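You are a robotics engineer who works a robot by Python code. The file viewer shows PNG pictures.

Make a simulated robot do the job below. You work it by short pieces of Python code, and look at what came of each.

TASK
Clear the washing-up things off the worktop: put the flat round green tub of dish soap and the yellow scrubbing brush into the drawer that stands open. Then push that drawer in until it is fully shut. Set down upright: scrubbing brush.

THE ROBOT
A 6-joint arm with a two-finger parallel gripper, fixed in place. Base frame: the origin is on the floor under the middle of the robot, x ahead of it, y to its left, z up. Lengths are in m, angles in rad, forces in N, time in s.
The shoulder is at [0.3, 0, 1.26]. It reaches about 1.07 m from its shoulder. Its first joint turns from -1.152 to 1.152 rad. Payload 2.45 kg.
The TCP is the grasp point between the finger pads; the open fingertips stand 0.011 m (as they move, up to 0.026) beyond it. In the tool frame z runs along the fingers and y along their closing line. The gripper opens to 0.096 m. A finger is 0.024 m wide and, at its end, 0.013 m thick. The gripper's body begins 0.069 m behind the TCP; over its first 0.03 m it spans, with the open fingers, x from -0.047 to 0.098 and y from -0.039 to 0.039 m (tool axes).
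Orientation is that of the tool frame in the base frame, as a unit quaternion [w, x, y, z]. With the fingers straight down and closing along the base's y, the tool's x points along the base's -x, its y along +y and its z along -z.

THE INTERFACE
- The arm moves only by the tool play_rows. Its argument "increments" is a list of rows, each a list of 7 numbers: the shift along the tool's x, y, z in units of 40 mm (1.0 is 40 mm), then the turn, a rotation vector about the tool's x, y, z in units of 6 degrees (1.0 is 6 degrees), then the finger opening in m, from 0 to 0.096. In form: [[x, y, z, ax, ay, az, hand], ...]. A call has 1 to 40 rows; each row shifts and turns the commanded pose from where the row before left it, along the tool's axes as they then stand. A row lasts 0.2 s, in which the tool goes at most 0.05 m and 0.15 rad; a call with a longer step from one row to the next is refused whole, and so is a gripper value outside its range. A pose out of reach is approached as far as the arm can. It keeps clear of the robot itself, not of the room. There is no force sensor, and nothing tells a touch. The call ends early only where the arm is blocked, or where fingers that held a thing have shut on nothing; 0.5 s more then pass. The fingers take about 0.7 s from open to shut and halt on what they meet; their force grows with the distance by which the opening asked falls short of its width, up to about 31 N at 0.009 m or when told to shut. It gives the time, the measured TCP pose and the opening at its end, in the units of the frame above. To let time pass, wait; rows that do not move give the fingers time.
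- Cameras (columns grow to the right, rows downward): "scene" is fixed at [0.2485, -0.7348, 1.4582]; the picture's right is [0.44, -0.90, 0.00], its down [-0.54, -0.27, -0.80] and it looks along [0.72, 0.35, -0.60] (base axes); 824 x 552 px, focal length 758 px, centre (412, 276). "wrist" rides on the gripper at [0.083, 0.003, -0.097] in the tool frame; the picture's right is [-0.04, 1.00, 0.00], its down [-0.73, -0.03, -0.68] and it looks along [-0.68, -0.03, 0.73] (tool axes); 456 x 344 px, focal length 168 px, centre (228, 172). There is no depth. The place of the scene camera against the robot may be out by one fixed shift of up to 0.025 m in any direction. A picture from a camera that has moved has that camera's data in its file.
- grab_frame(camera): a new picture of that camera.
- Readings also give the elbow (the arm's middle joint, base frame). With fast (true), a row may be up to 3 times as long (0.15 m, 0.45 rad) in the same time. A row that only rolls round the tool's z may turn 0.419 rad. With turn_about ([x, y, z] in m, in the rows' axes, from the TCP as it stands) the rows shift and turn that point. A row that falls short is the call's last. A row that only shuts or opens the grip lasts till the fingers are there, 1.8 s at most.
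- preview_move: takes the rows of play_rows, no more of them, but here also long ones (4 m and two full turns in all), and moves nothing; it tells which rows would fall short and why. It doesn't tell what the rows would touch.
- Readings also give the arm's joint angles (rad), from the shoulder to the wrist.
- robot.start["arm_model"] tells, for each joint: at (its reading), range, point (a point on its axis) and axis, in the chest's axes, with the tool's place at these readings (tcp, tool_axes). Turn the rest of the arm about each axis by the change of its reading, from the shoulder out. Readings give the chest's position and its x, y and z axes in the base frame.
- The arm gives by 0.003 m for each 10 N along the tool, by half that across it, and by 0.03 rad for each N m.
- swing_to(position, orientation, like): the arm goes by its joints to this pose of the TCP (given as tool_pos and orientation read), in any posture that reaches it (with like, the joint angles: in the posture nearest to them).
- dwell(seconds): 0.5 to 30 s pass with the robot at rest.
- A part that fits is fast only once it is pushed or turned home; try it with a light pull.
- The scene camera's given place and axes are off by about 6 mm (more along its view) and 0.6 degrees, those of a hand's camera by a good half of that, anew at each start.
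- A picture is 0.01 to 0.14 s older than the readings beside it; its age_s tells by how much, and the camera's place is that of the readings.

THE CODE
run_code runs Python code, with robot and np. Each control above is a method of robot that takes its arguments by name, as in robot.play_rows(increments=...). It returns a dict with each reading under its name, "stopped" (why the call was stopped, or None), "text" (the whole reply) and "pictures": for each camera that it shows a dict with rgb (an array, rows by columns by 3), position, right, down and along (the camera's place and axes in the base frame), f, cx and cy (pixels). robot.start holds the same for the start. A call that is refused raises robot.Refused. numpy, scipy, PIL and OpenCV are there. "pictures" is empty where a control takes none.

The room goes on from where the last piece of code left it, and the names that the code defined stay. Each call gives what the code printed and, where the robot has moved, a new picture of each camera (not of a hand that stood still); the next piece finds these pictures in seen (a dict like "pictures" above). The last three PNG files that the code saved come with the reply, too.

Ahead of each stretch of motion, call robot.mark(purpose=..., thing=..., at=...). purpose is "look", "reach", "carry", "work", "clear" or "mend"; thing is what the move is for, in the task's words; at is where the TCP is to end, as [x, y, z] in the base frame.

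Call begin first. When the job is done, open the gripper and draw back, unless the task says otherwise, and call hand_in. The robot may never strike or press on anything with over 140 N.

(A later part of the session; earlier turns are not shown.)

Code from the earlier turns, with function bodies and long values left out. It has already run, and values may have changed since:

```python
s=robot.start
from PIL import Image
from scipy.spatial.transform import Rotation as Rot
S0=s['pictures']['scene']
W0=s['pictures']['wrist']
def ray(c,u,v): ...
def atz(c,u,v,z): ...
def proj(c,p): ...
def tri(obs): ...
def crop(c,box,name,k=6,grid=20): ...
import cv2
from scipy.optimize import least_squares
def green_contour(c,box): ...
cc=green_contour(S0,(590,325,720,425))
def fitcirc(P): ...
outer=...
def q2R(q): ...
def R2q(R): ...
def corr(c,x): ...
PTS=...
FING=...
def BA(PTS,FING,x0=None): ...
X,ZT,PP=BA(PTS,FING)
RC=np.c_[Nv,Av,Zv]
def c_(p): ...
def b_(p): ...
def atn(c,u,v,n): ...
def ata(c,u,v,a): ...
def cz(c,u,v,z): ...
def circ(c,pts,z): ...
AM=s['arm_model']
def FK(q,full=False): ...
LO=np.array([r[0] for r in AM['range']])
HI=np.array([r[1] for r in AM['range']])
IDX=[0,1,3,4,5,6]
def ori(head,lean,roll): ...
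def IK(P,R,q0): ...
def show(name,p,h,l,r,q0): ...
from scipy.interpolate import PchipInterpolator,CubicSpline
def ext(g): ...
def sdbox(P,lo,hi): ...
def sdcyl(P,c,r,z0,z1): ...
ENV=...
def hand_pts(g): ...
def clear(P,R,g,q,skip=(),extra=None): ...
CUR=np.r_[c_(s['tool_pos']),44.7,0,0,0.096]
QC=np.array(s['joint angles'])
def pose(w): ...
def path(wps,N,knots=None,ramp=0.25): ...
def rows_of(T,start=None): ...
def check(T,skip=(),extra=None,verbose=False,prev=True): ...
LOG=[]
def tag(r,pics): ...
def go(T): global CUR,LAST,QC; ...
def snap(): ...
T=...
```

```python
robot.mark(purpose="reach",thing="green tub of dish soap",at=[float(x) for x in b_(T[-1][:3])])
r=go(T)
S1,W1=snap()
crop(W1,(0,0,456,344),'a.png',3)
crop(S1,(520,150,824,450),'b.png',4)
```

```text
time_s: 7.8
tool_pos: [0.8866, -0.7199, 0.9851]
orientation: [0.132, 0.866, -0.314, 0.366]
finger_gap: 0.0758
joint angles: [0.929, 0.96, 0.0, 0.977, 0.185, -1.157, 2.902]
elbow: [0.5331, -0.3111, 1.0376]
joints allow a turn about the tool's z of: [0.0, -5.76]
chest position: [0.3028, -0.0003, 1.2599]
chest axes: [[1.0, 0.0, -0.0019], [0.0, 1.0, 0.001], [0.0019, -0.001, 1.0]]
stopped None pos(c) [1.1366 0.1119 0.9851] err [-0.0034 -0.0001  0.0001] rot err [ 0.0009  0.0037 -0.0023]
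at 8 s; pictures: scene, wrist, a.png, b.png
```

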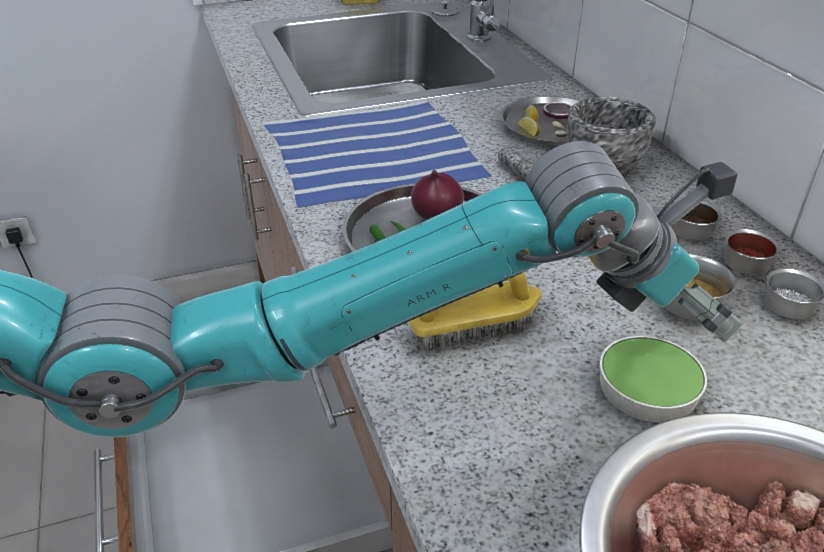

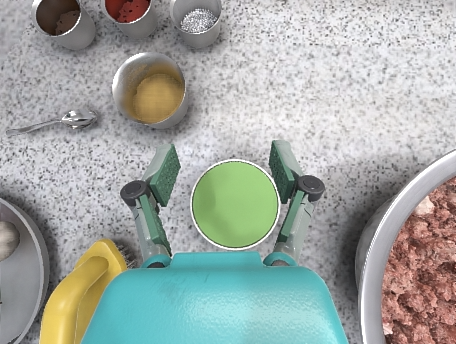

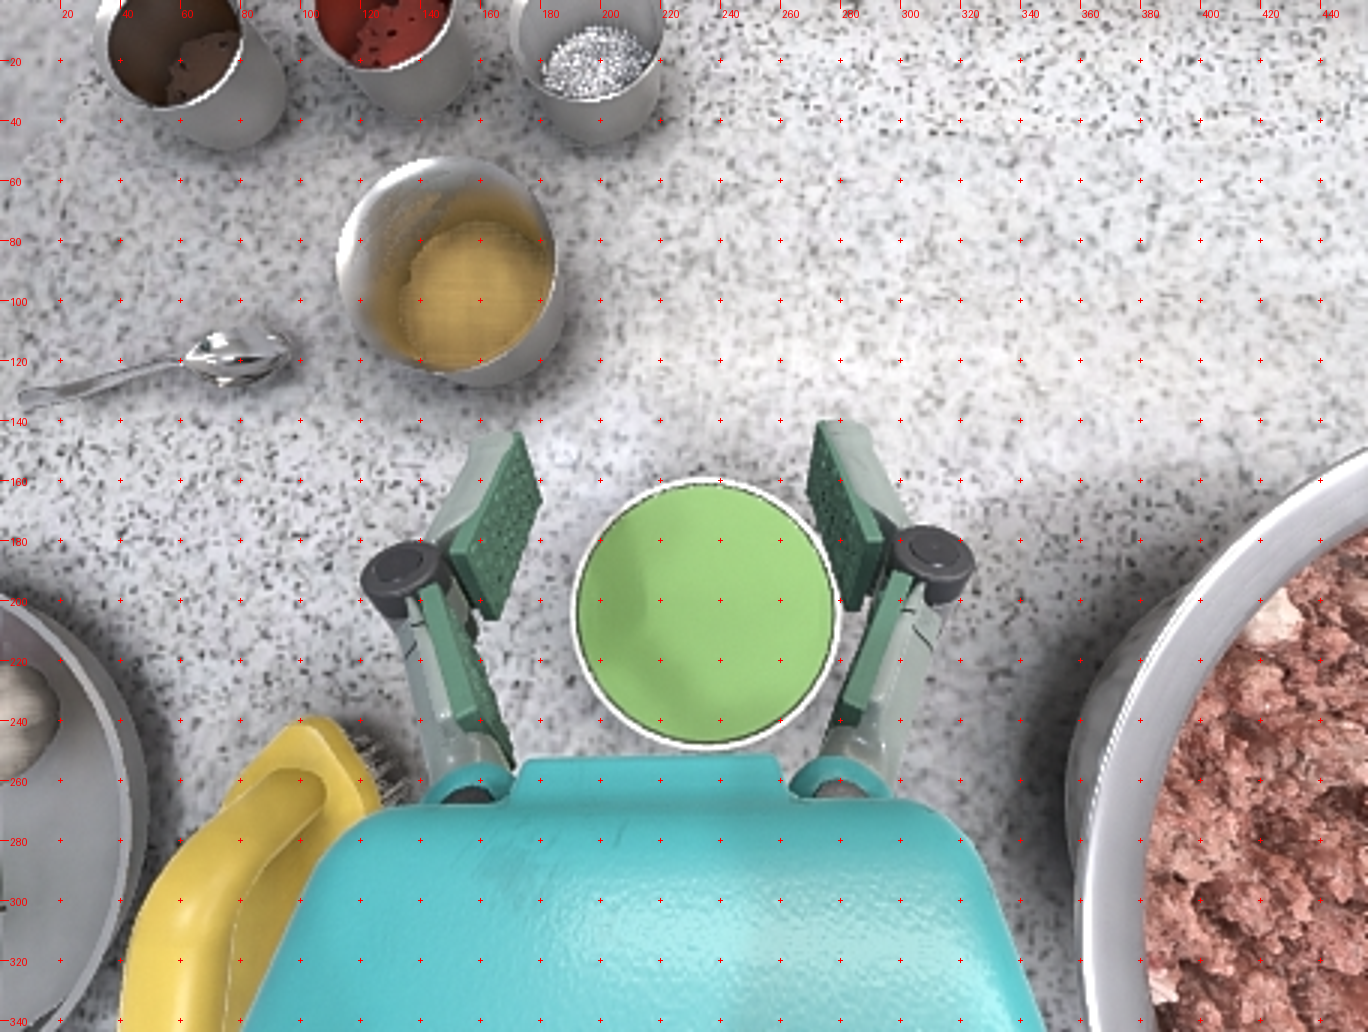

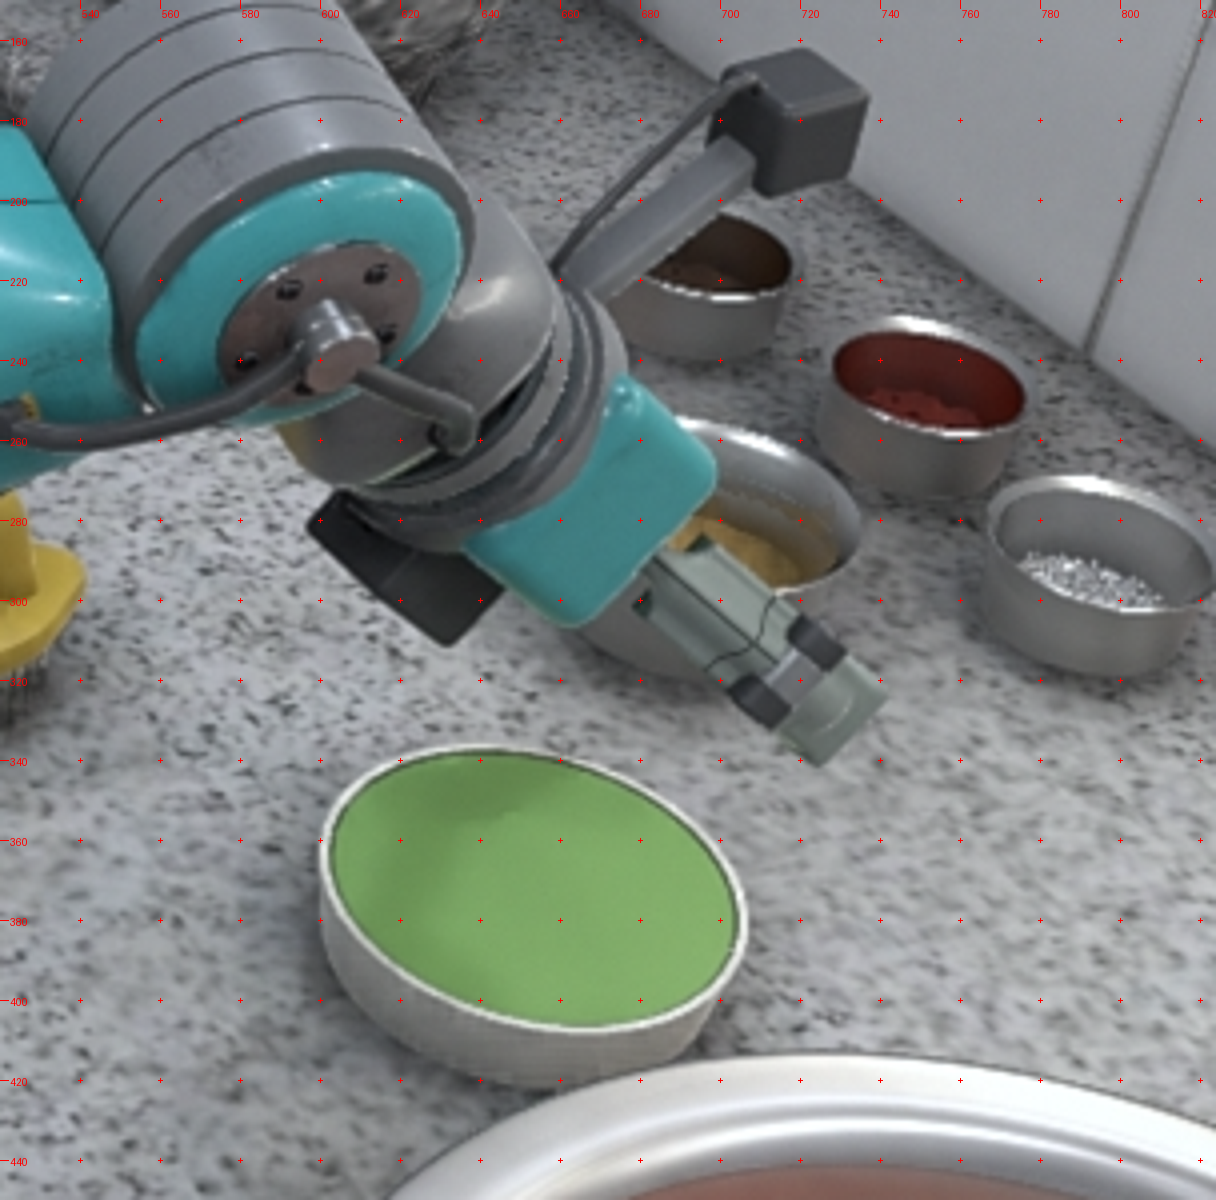

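```python
def projv(c,P):
    q=P-c['position'];d=q@c['along']
    return np.stack([c['cx']+c['f']*(q@c['right'])/d,c['cy']+c['f']*(q@c['down'])/d],-1)
def rect(c,z,n0,n1,a0,a1,res=0.001):
    nn,aa=np.meshgrid(np.arange(n0,n1,res),np.arange(a1,a0,-res))
    P=np.stack([nn,aa,np.full_like(nn,z)],-1)@RC.T
    uv=(projv(c,P)-0.5).astype(np.float32)
    return cv2.remap(c['rgb'],uv[...,0],uv[...,1],cv2.INTER_CUBIC),P
def match(c1,c2,z,box,h=16,sr=12,step=30,thr=0.6):
    A,P=rect(corr(c1,X),z,*box);B,_=rect(corr(c2,X),z,*box)
    def hp(I):
        g=I.astype(np.float32).mean(2);return cv2.GaussianBlur(g,(0,0),0.8)-cv2.GaussianBlur(g,(0,0),4)
    a,b=hp(A),hp(B);out=[]
    for y in range(h+sr,a.shape[0]-h-sr,step):
        for x in range(h+sr,a.shape[1]-h-sr,step):
            ok=True
            for I in(A,B):
                p=I[y-h:y+h+1,x-h:x+h+1].astype(float);m=cv2.GaussianBlur(p.mean(2),(0,0),4)
                if (p.max(2)-p.min(2)).max()>35 or m.min()<60 or np.ptp(m)>50: ok=False
            if not ok: continue
            R=cv2.matchTemplate(b[y-h-sr:y+h+sr+1,x-h-sr:x+h+sr+1],a[y-h:y+h+1,x-h:x+h+1],cv2.TM_CCOEFF_NORMED)
            _,mx,_,(i,j)=cv2.minMaxLoc(R)
            if mx<thr or i in(0,2*sr) or j in(0,2*sr): continue
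            di=0.5*(R[j,i-1]-R[j,i+1])/(R[j,i-1]-2*mx+R[j,i+1]);dj=0.5*(R[j-1,i]-R[j+1,i])/(R[j-1,i]-2*mx+R[j+1,i])
            d=np.array([(i+di-sr),-(j+dj-sr),0])*0.001
            out.append((proj(corr(c1,X),P[y,x]),proj(corr(c2,X),P[y,x]+b_(d)),c_(P[y,x]),d,mx))
    return out,A,B
M,A,B=match(S0,W1,ZT,(0.95,1.42,-0.05,0.5))
Image.fromarray(np.hstack([A,B])).save('a.png')
print(len(M))
for m in M[::3]: print(m[2],m[3],round(m[4],2))
PTS.pop('h2post',None)
for i,m in enumerate(M): PTS['m1_%d'%i]=([(S0,*m[0]),(W1,*m[1])],'top')
X,ZT,PP=BA(PTS,FING)
S=corr(S0,X);W=corr(W1,X)
cw=green_contour(W1,(188,158,280,252))
for z in (0.9,0.903,0.906,0.909): print(z,circ(S,cc,z),circ(W,cw,z))
outw=[(190,204),(234,159),(280,204),(235,250),(203,172),(267,236.3),(203,236)]
for z in (0.903,0.906,0.909): print(z,circ(S,outer,z),circ(W,outw,z))
def intool(c,t,u,v,y):
    o,d=ray(corr(c,X),u,v);o=t['tR'].T@(o-t['tp']);d=t['tR'].T@d;return o+d*(y-o[1])/d[1]
g=W1['gap']
print(g,[intool(W1,W1,u,v,sy*g/2) for u,v,sy in[(174,144.3,-1),(181,166.5,-1),(272,140.5,1),(268.7,163.5,1),(155.5,180,-1),(165.5,206,-1)]])
print([intool(S1,W1,u,v,y) for u,v,y in[(742,322.5,0.045),(725.5,341.5,0.045),(631.5,311.5,0.015),(596.5,281,0.015),(662,306.5,0.039),(699.5,267,0.039),(703,323,0.055)]])
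```

```text
43
[1.278  0.442  0.8792] [-0.0009 -0.0022  0.    ] 0.66
[1.128  0.412  0.8792] [-0.0019 -0.0024  0.    ] 0.92
[1.248  0.412  0.8792] [-0.0013 -0.0021  0.    ] 0.95
[1.128  0.382  0.8792] [-0.0021 -0.0026  0.    ] 0.94
[1.248  0.382  0.8792] [-0.0014 -0.0025  0.    ] 0.91
[1.128  0.352  0.8792] [-0.0022 -0.0029  0.    ] 0.95
[1.278  0.352  0.8792] [-0.0016 -0.0029  0.    ] 0.93
[1.158  0.322  0.8792] [-0.0023 -0.0031  0.    ] 0.95
[1.338  0.322  0.8792] [-0.0013 -0.0034  0.    ] 0.86
[1.158  0.292  0.8792] [-0.0024 -0.0033  0.    ] 0.92
[1.338  0.232  0.8792] [-0.0021 -0.004   0.    ] 0.84
[1.218  0.112  0.8792] [-0.0034 -0.0045  0.    ] 0.92
[1.308  0.112  0.8792] [-0.003  -0.0048  0.    ] 0.98
[1.248  0.082  0.8792] [-0.0034 -0.0048  0.    ] 0.96
[1.248  0.052  0.8792] [-0.0037 -0.0049  0.    ] 0.97
cal [-0.0236  0.0076 -0.0002  0.0032 -0.0042 -0.008   0.0002  0.0034  0.0047
 -0.0027 -0.0028  0.0006  0.8781  0.0118  0.0109 -0.    ] 
sd [0.0016 0.0022 0.0021 0.0016 0.0016 0.0019 0.0009 0.0004 0.0015 0.0018
 0.0016 0.0017 0.0017 0.0003 0.001  0.0006] cost 7.257587042979116
0.9 (array([1.1053, 0.1043]), np.float64(0.0513907262240733), np.float64(0.00015417631302053813)) (array([1.1002, 0.0993]), np.float64(0.05225170621596755), np.float64(0.00013545949588073298))
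0.903 (array([1.103 , 0.1018]), np.float64(0.051114439721742136), np.float64(0.00015334743128651705)) (array([1.1006, 0.0993]), np.float64(0.051504420743027635), np.float64(0.00013352220194768932))
0.906 (array([1.1006, 0.0993]), np.float64(0.05083815321943073), np.float64(0.00015251854955249642)) (array([1.101 , 0.0994]), np.float64(0.05075713527009247), np.float64(0.00013158490801464169))
0.909 (array([1.0983, 0.0969]), np.float64(0.05056186671710984), np.float64(0.0001516896678184768)) (array([1.1014, 0.0994]), np.float64(0.05000984979712497), np.float64(0.000129647614081592))
0.903 (array([1.1034, 0.1024]), np.float64(0.054748910417442447), np.float64(0.0003610932533272944)) (array([1.1008, 0.0998]), np.float64(0.05474618936962396), np.float64(0.00015174041069066416))
0.906 (array([1.1011, 0.0999]), np.float64(0.05445297867980003), np.float64(0.0003591414527692317)) (array([1.1013, 0.0998]), np.float64(0.053951868582696), np.float64(0.0001495387859964361))
0.909 (array([1.0987, 0.0974]), np.float64(0.054157046942172916), np.float64(0.0003571896522111649)) (array([1.1017, 0.0999]), np.float64(0.05315754779576542), np.float64(0.000147337161302272))
0.0758 [array([ 0.0107, -0.0379,  0.0196]), array([-0.013 , -0.0379,  0.0201]), array([0.0137, 0.0379, 0.0157]), array([-0.0077,  0.0379,  0.0144]), array([ 0.0142, -0.0379, -0.0232]), array([-0.0083, -0.0379, -0.0256])]
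[array([0.0126, 0.045 , 0.0254]), array([-0.0116,  0.045 ,  0.0284]), array([-0.0464,  0.015 , -0.0803]), array([-0.0436,  0.015 , -0.1505]), array([-0.0243,  0.039 , -0.0863]), array([ 0.0232,  0.039 , -0.0861]), array([-0.012 ,  0.055 , -0.0437])]
at 8 s; pictures: a.png
```

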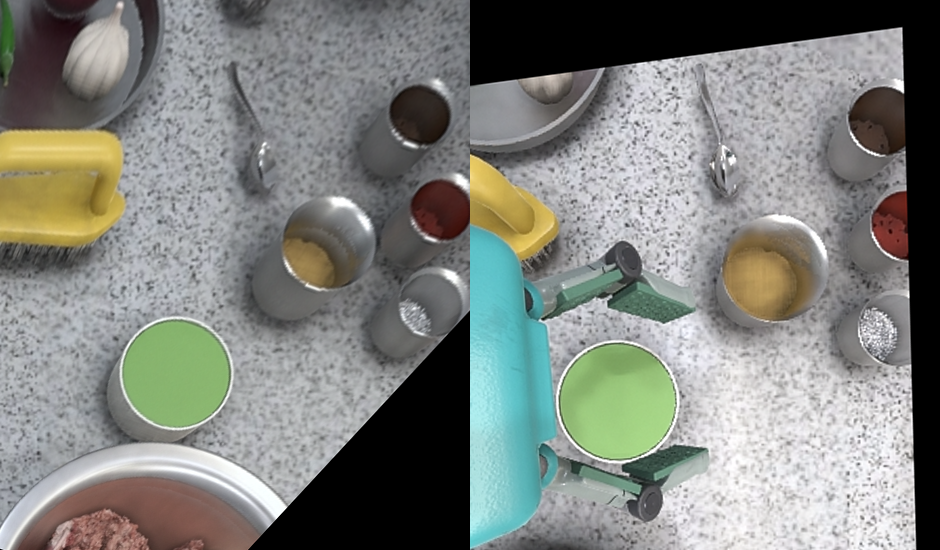

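```python
print('edge',[cz(S,u,v,ZT) for u,v in [(203,8),(250,125),(341,343),(380,440),(426,550)]])
print('brush',[cz(S,u,v,0.911) for u,v in [(406,310),(418,329),(520,309),(540,290),(426.5,317),(521,294.5),(470,288.5)]])
ENV['tub']=('c',(1.101,0.0997),0.0542,0.878,0.907);ENV['brush']=('b',(0.884,0.226,0.88),(1.052,0.288,0.965));ENV['turm']=('c',(1.227,0.204),0.046,0.88,0.93)
T=path([(1.167,0.103,0.945,6,46,180,0.074),(1.172,0.1,0.909,6,46,180,0.074)],8,ramp=0.4)
check(T)
sv=CUR.copy()
T2=path([(1.167,0.103,0.945,6,46,180,0.074),(1.172,0.1,0.909,6,46,180,0.074),(0.88,0.138,0.909,6,46,180,0.074)],30)
check(T2)
crop(S0,(330,320,450,552),'a.png',6,grid=10)
```

```text
edge [array([0.8195, 1.5772, 0.8781]), array([0.8138, 0.8866, 0.8781]), array([0.8125, 0.2813, 0.8781]), array([0.8107, 0.129 , 0.8781]), array([ 0.8107, -0.0017,  0.8781])]
brush [array([0.8891, 0.2745, 0.911 ]), array([0.8906, 0.2387, 0.911 ]), array([1.0121, 0.2324, 0.911 ]), array([1.05  , 0.2564, 0.911 ]), array([0.9067, 0.255 , 0.911 ]), array([1.0251, 0.2562, 0.911 ]), array([0.9735, 0.2869, 0.911 ])]
max step 0.015 turn 0.006 dq [0.003  0.0274 0.     0.0842 0.0136 0.0539 0.023 ] 
qmin [ 0.9266  0.9758  0.      0.5263  0.1871 -1.1265  2.7864] qmax [ 0.9379  1.0847  0.      0.9327  0.2529 -0.8416  2.895 ]
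{'top': (0.0078, 7), 'cab': (0.0378, 7), 'tub': (0.0066, 7), 'bowl': (0.0374, 7), 'turm': (0.0189, 5)}
every row is in reach
max step 0.024 turn 0.005 dq [0.0029 0.0503 0.     0.0877 0.0122 0.0599 0.0199] 
qmin [ 0.9261  0.3212  0.      0.5301  0.1851 -1.4588  2.7874] qmax [ 0.9542  1.0838  0.      1.9186  0.2523 -0.8444  2.9226]
{'top': (0.0078, 29), 'cab': (0.0378, 29), 'brush': (0.0325, 27), 'tub': (-0.0133, 16), 'bowl': (0.0373, 9), 'turm': (0.019, 7)}
every row is in reach
at 8 s; pictures: scene, wrist, a.png
```

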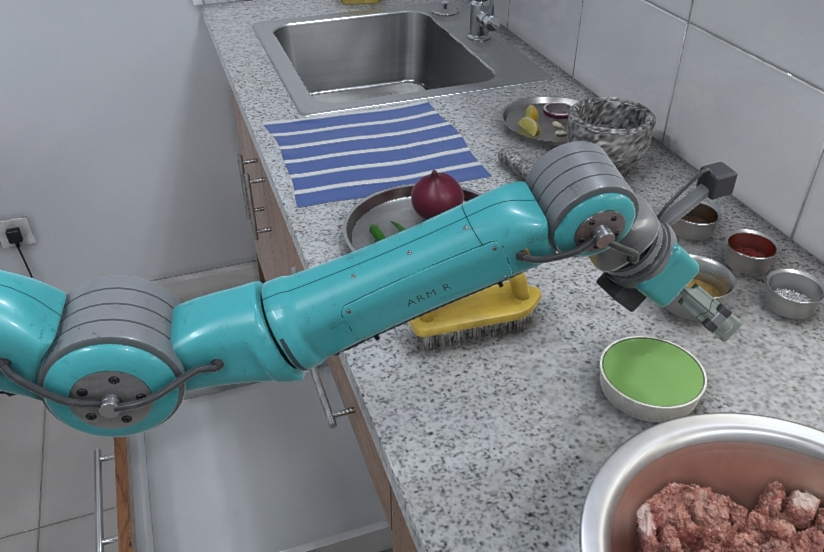

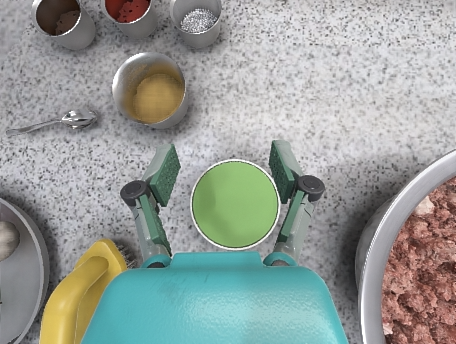

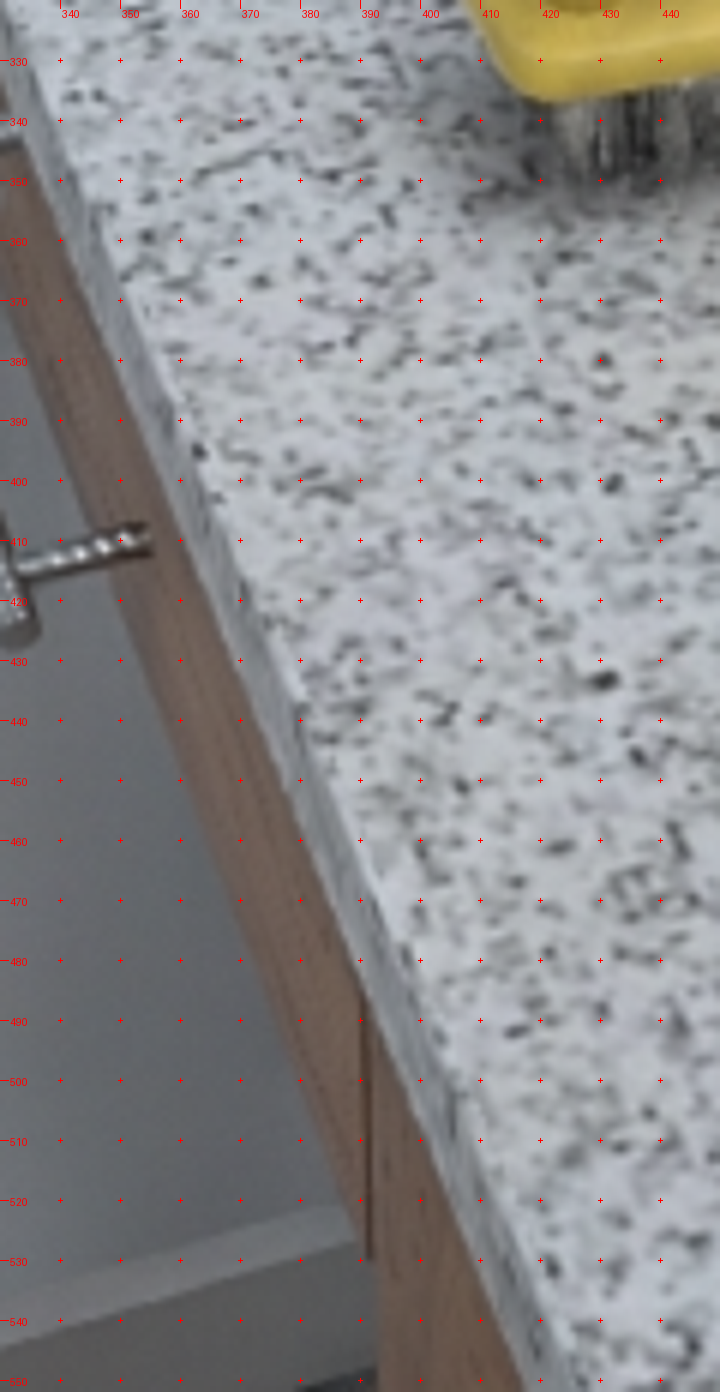

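```python
T=path([(1.167,0.107,0.945,6,46,180,0.074),(1.172,0.105,0.909,6,46,180,0.074)],8,ramp=0.4)
robot.mark(purpose="reach",thing="green tub of dish soap",at=[float(x) for x in b_(T[-1][:3])])
r=go(T)
S2,W2=snap()
crop(W2,(0,0,456,344),'a.png',3)
crop(S2,(560,250,824,470),'b.png',5)
```

```text
time_s: 10.0
tool_pos: [0.9046, -0.7501, 0.9083]
orientation: [0.13, 0.869, -0.304, 0.369]
finger_gap: 0.0758
joint angles: [0.935, 1.07, 0.0, 0.562, 0.248, -0.859, 2.796]
elbow: [0.5446, -0.3305, 1.0826]
joints allow a turn about the tool's z of: [0.175, -5.76]
chest position: [0.3028, -0.0004, 1.2599]
chest axes: [[1.0, 0.0, -0.0019], [0.0, 1.0, 0.001], [0.0019, -0.001, 1.0]]
stopped None pos(c) [1.1706 0.1031 0.9083] err [-0.0014 -0.0019 -0.0007] rot err [-0.0015 -0.001   0.0017]
at 10 s; pictures: scene, wrist, a.png, b.png
```

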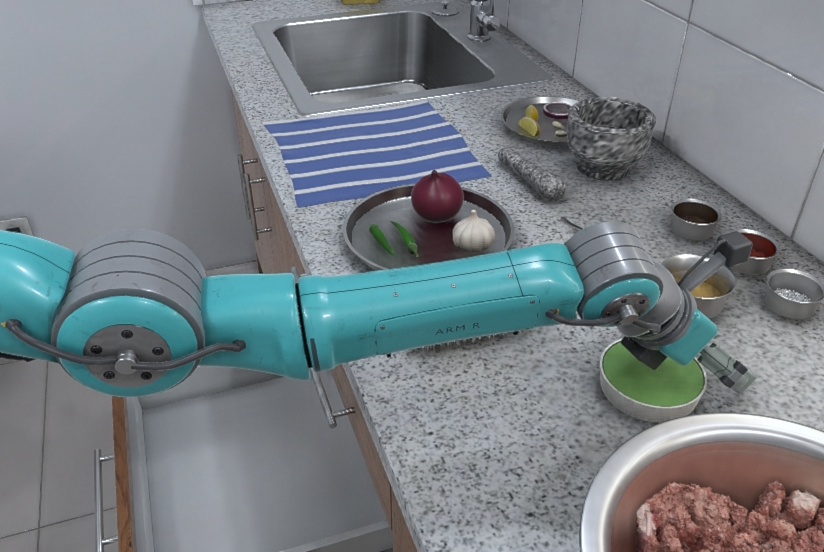

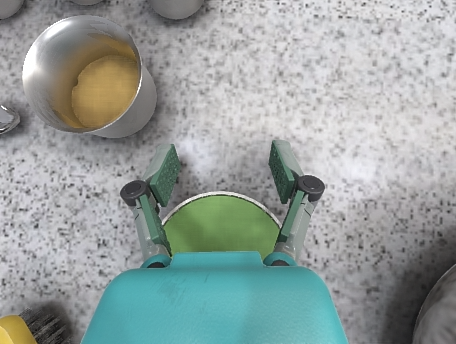

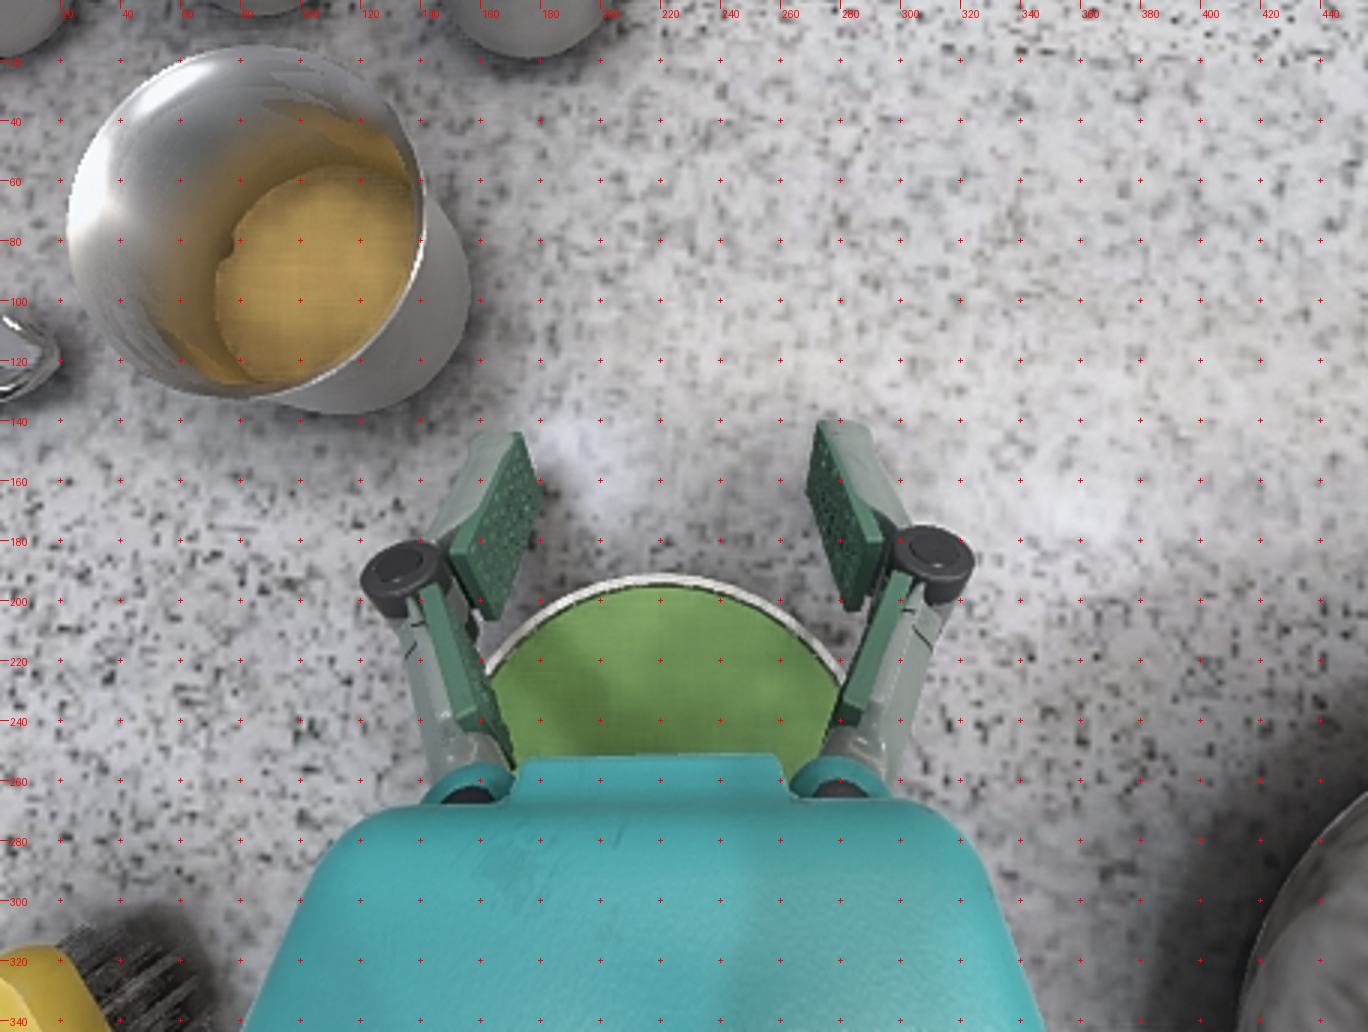

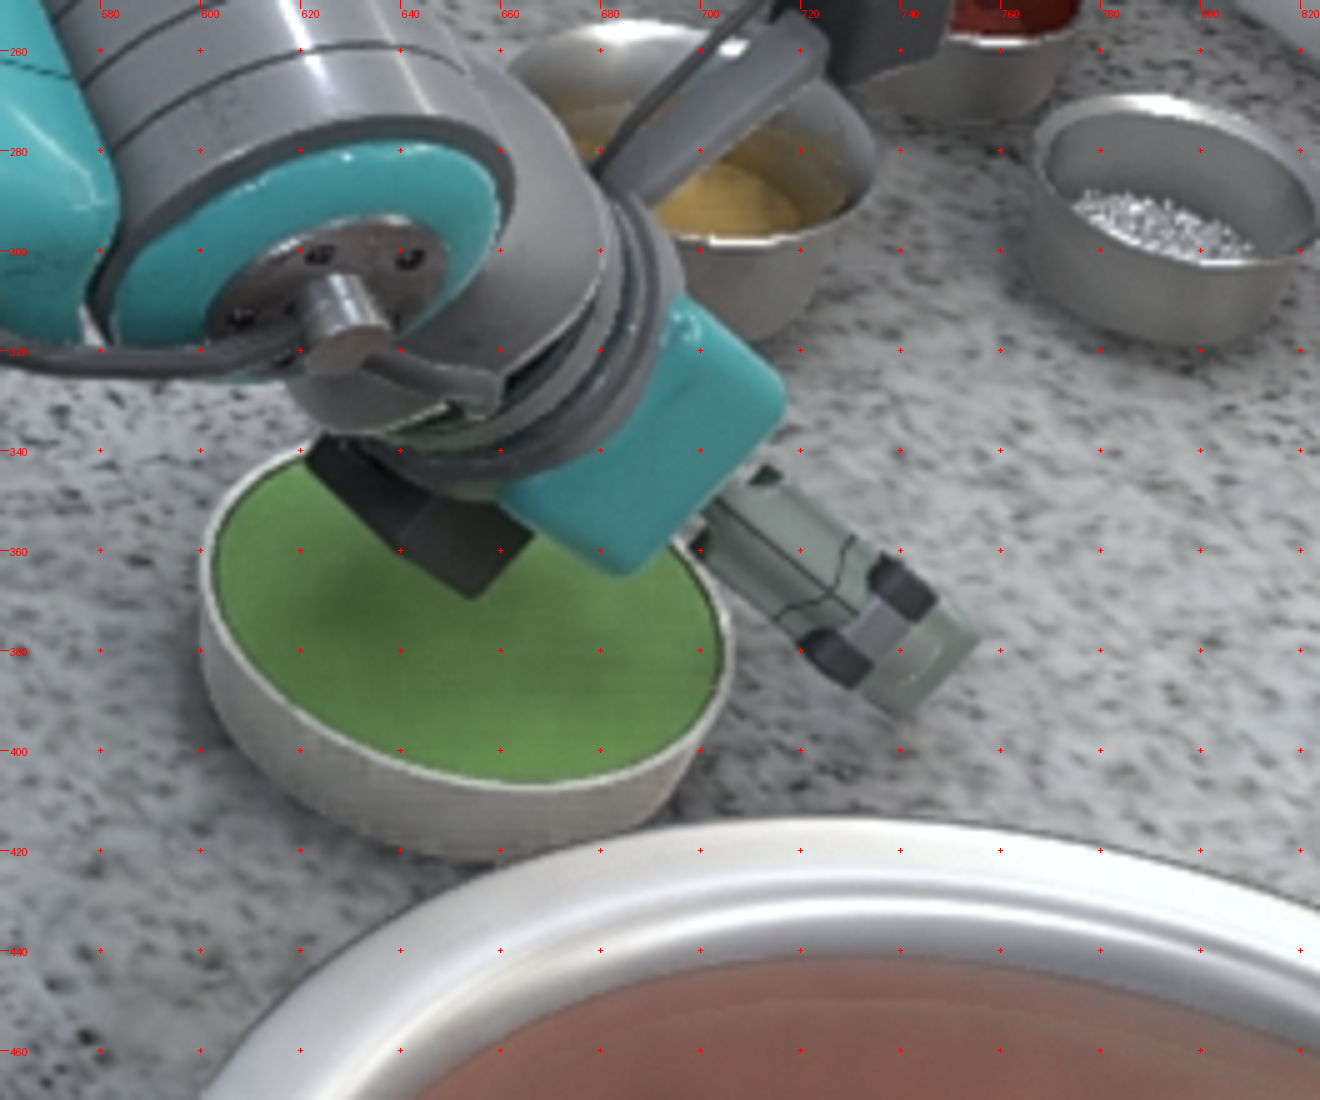

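```python
T=path([(1.14,0.106,0.909,6,46,180,0.074),(0.93,0.134,0.909,7,46,180,0.074)],22,ramp=0.3)
check(T,skip=('tub',),prev=False)
robot.mark(purpose="work",thing="green tub of dish soap",at=[float(x) for x in b_(T[-1][:3])])
r=go(T)
S3,W3=snap()
crop(W3,(0,0,456,344),'a.png',3)
crop(S3,(300,280,564,500),'b.png',5)
```

```text
max step 0.014 turn 0.002 dq [0.0029 0.0462 0.     0.0909 0.0063 0.044  0.0105] 
qmin [ 0.9321  0.419   0.      0.5589  0.2094 -1.4051  2.7994] qmax [ 0.9513  1.0687  0.      1.7636  0.2441 -0.8563  2.8998]
{'top': (0.0078, 21), 'cab': (0.0378, 21), 'brush': (0.0339, 21), 'bowl': (0.0414, 2), 'turm': (0.0162, 0)}
time_s: 14.6
tool_pos: [0.7544, -0.5593, 0.9104]
orientation: [0.13, 0.871, -0.297, 0.369]
finger_gap: 0.0745
joint angles: [0.953, 0.421, 0.0, 1.772, 0.208, -1.41, 2.897]
elbow: [0.4283, -0.1793, 0.8707]
joints allow a turn about the tool's z of: [0.0, -5.76]
chest position: [0.3025, 0.0002, 1.2599]
chest axes: [[1.0, 0.0, -0.0017], [0.0, 1.0, 0.0006], [0.0017, -0.0006, 1.0]]
stopped None pos(c) [0.9296 0.1331 0.9104] err [-0.0004 -0.0009  0.0014] rot err [-0.0071 -0.002  -0.0023]
at 15 s; pictures: scene, wrist, a.png, b.png
```

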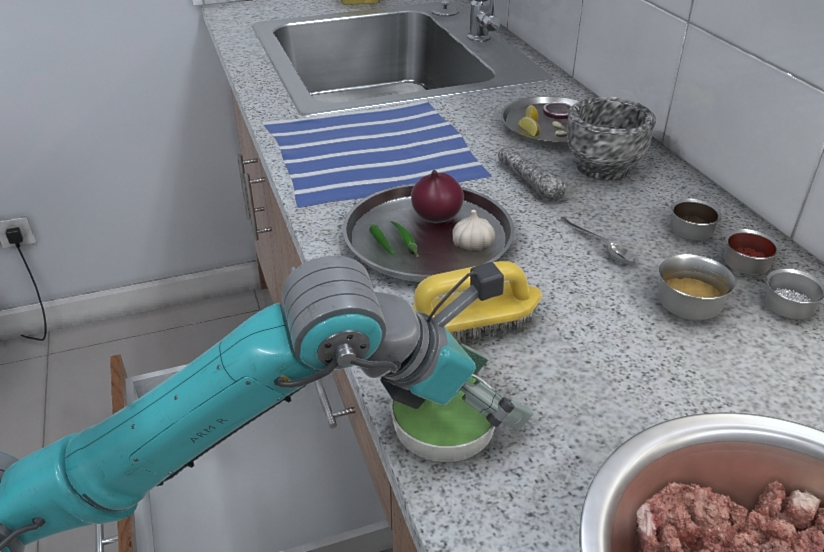

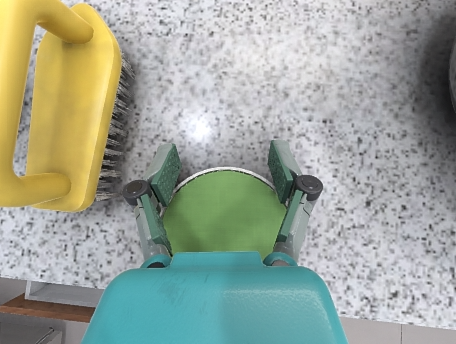

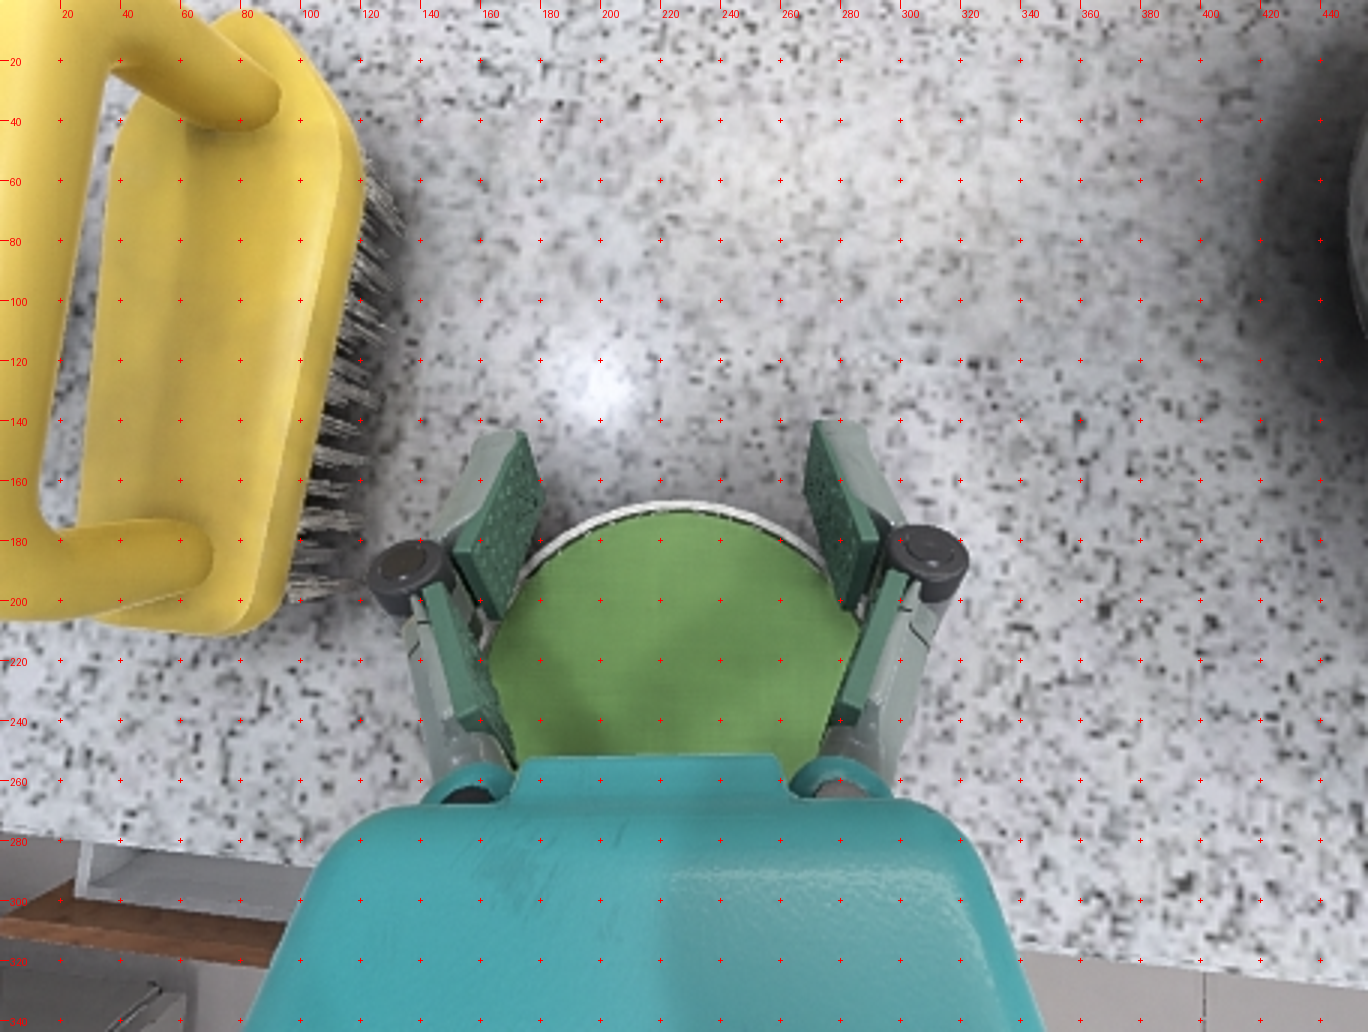

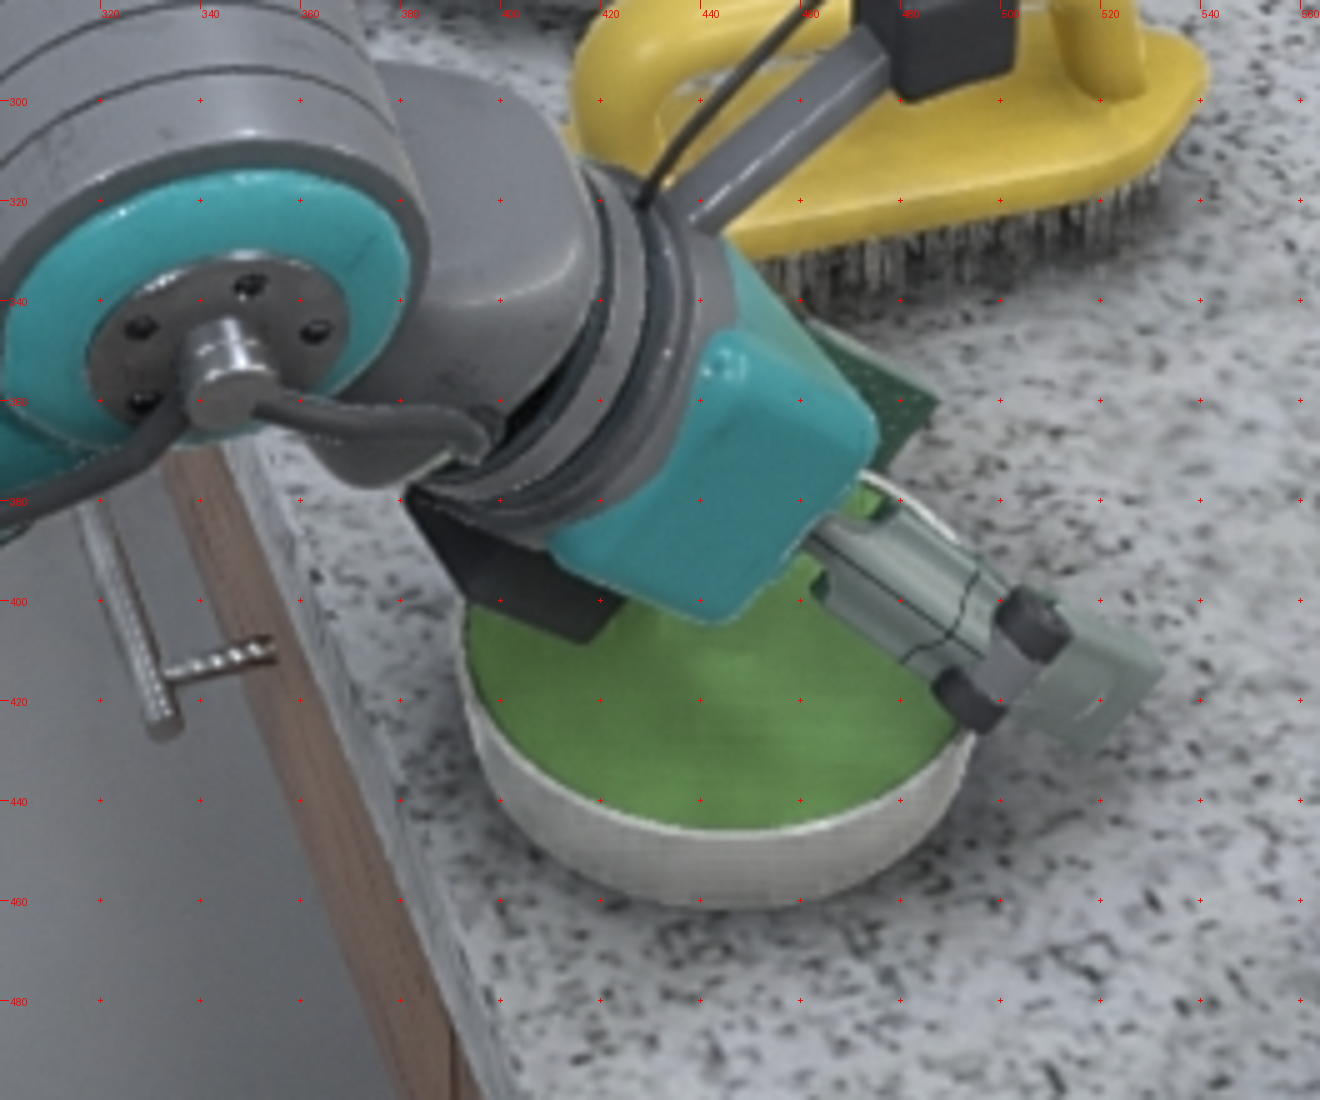

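```python
_corr0=corr
def corr(c,x,dv=None):
    c2=_corr0(c,x)
    if c['kind']=='w':
        d=c.get('dv',np.zeros(6)) if dv is None else dv
        dR=Rot.from_rotvec(d[3:]).as_matrix()
        c2['position']=c['tp']+d[:3]+dR@(c2['position']-c['tp'])
        for k in('right','down','along'): c2[k]=dR@c2[k]
    return c2
def atzv(c,UV,z):
    D=c['along']+np.outer((UV[:,0]-c['cx'])/c['f'],c['right'])+np.outer((UV[:,1]-c['cy'])/c['f'],c['down'])
    return c['position']+D*((z-c['position'][2])/D[:,2])[:,None]
for k in [k for k in PTS if k.startswith('m1_')]: PTS.pop(k)
M2,_,_=match(S0,W2,ZT,(1.0,1.36,-0.05,0.35),step=20);M3,A,B=match(S0,W3,ZT,(0.8,1.12,-0.08,0.36),step=20)
PL=[(S0,w,np.array([m[0] for m in MM]),np.array([m[1] for m in MM])) for w,MM in((W1,M),(W2,M2),(W3,M3))]
print([len(p[2]) for p in PL])
VIEWS=[W0,W1,W2,W3]
FING+= [(S0,W3,1,-1,487.3,359.7,0.0745)]
def BA2():
    names=list(PTS);nv=len(VIEWS)
    P0=np.array([tri([(corr(c,X),u,v) for c,u,v in PTS[n][0]])[0] for n in names])
    def res(v):
        x=v[:12];zt=v[12];fw,fz,fg=v[13:16];DV=v[16:16+6*nv].reshape(-1,6);P=v[16+6*nv:].reshape(-1,3)
        r=list(x[:3]/0.013)+list(x[3:6]/0.008)+list(x[6:9]/0.003)+list(x[9:12]/0.005)+[(fw-0.012)/0.001,(fz-0.011)/0.001,fg/0.001]
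        r+=list((DV/[0.0012,0.0012,0.0012,0.003,0.003,0.003]).ravel())
        C={id(w):corr(w,x,d) for w,d in zip(VIEWS,DV)};C[id(S0)]=corr(S0,x);D={id(w):d for w,d in zip(VIEWS,DV)}
        for n,p in zip(names,P):
            for c,u,w in PTS[n][0]: r+=list((proj(C[id(c)],p)-[u,w])/0.6)
            if PTS[n][1]=='floor': r.append(p[2]/0.002)
            if PTS[n][1]=='cloth': r.append((p[2]-zt-0.002)/0.001)
        for c1,c2,U1,U2 in PL: r+=list(((projv(C[id(c2)],atzv(C[id(c1)],U1,zt))-U2)/0.5).ravel())
        for c,t,sx,sy,u,w,g in FING:
            d=D[id(t)];p=t['tp']+d[:3]+Rot.from_rotvec(d[3:]).as_matrix()@t['tR']@[sx*fw,sy*(g/2+fg),fz+ext(g)-0.011]; r+=list((proj(C[id(c)],p)-[u,w])/0.7)
        return np.array(r)
    o=least_squares(res,np.r_[X,ZT,0.012,0.011,0,np.zeros(6*nv),P0.ravel()],loss='soft_l1',x_scale=0.01)
    sd=np.sqrt(np.diag(np.linalg.inv(o.jac.T@o.jac)))
    print('cal',o.x[:16],'zt sd',sd[12],'cost',o.cost)
    for w,d in zip(VIEWS,o.x[16:16+6*nv].reshape(-1,6)): w['dv']=d;print(c_(w['tp']+d[:3]),d)
    return o.x[:12],o.x[12],dict(zip(names,o.x[16+6*nv:].reshape(-1,3)))
X,ZT,PP=BA2();S=corr(S0,X);W=corr(W3,X)
print('edgeS',[cz(S,u,v,ZT) for u,v in [(341,343),(380,438),(426,550)]],'edgeW',[cz(W,u,v,ZT) for u,v in [(2,277.5),(100,288.5),(342,316.7),(454,329.5)]])
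print('tubS',circ(S,[(392,410),(400,432),(420,443.5),(445,447.5),(470,443.5),(490,432),(480,378),(490,386.5)],ZT+0.028))
print('tubS bottom',circ(S,[(400,441),(410,451),(425,458.5),(445,462),(470,457),(485,446)],ZT))
print('tubW',circ(W,[(176,186),(200,171),(225,166.3),(250,170.5),(275,185.5)],ZT+0.028))
```

```text
[43, 47, 49]
cal [-0.0242  0.0064  0.0004  0.0035 -0.0049 -0.0068  0.0012  0.0035  0.0032
 -0.0017 -0.0015  0.0003  0.8796  0.0117  0.0109  0.0005] zt sd 0.001831316493152271 cost 11.311103780294964
[0.6731 0.7693 0.8842] [ 0.      0.0003  0.0003  0.0011 -0.0014 -0.0003]
[1.1365 0.1115 0.9846] [-0.0004 -0.0002 -0.0005 -0.0002  0.0004 -0.    ]
[1.1704 0.1031 0.9079] [-0.0001  0.0002 -0.0004 -0.0004  0.0012  0.0006]
[0.9303 0.1333 0.9109] [ 0.0006 -0.0003  0.0005  0.0004 -0.0018  0.001 ]
edgeS [array([0.8122, 0.2802, 0.8796]), array([0.8114, 0.1303, 0.8796]), array([ 0.8107, -0.0027,  0.8796])] edgeW [array([0.8117, 0.3286, 0.8796]), array([0.8117, 0.2353, 0.8796]), array([0.8108, 0.0171, 0.8796]), array([ 0.8106, -0.0784,  0.8796])]
tubS (array([0.8777, 0.1248]), np.float64(0.05388936247383714), np.float64(0.000898301222650318))
tubS bottom (array([0.8784, 0.1277]), np.float64(0.04995771193161165), np.float64(0.00011702633390291577))
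tubW (array([0.876 , 0.1252]), np.float64(0.05543268064399436), np.float64(1.780552715628187e-06))
at 15 s; pictures: none, as the robot has not moved
```

```python
T=path([(0.880,0.139,0.909,8,46,180,0.074)],8,ramp=0.45)
robot.mark(purpose="work",thing="green tub of dish soap",at=[float(x) for x in b_(T[-1][:3])])
r=go(T)
S4,W4=snap()
crop(W4,(0,0,456,344),'a.png',3)
crop(S4,(260,300,500,500),'b.png',5)
```

```text
time_s: 16.5
tool_pos: [0.7213, -0.5189, 0.9096]
orientation: [0.125, 0.873, -0.289, 0.371]
finger_gap: 0.0745
joint angles: [0.965, 0.323, 0.0, 1.922, 0.232, -1.47, 2.887]
elbow: [0.4011, -0.1464, 0.8499]
joints allow a turn about the tool's z of: [0.0, -5.76]
chest position: [0.3025, 0.0002, 1.2599]
chest axes: [[1.0, 0.0, -0.0017], [0.0, 1.0, 0.0005], [0.0017, -0.0005, 1.0]]
stopped None pos(c) [0.8777 0.1385 0.9096] err [-0.0023 -0.0005  0.0006] rot err [-0.0035 -0.0026 -0.0005]
at 17 s; pictures: scene, wrist, a.png, b.png
```

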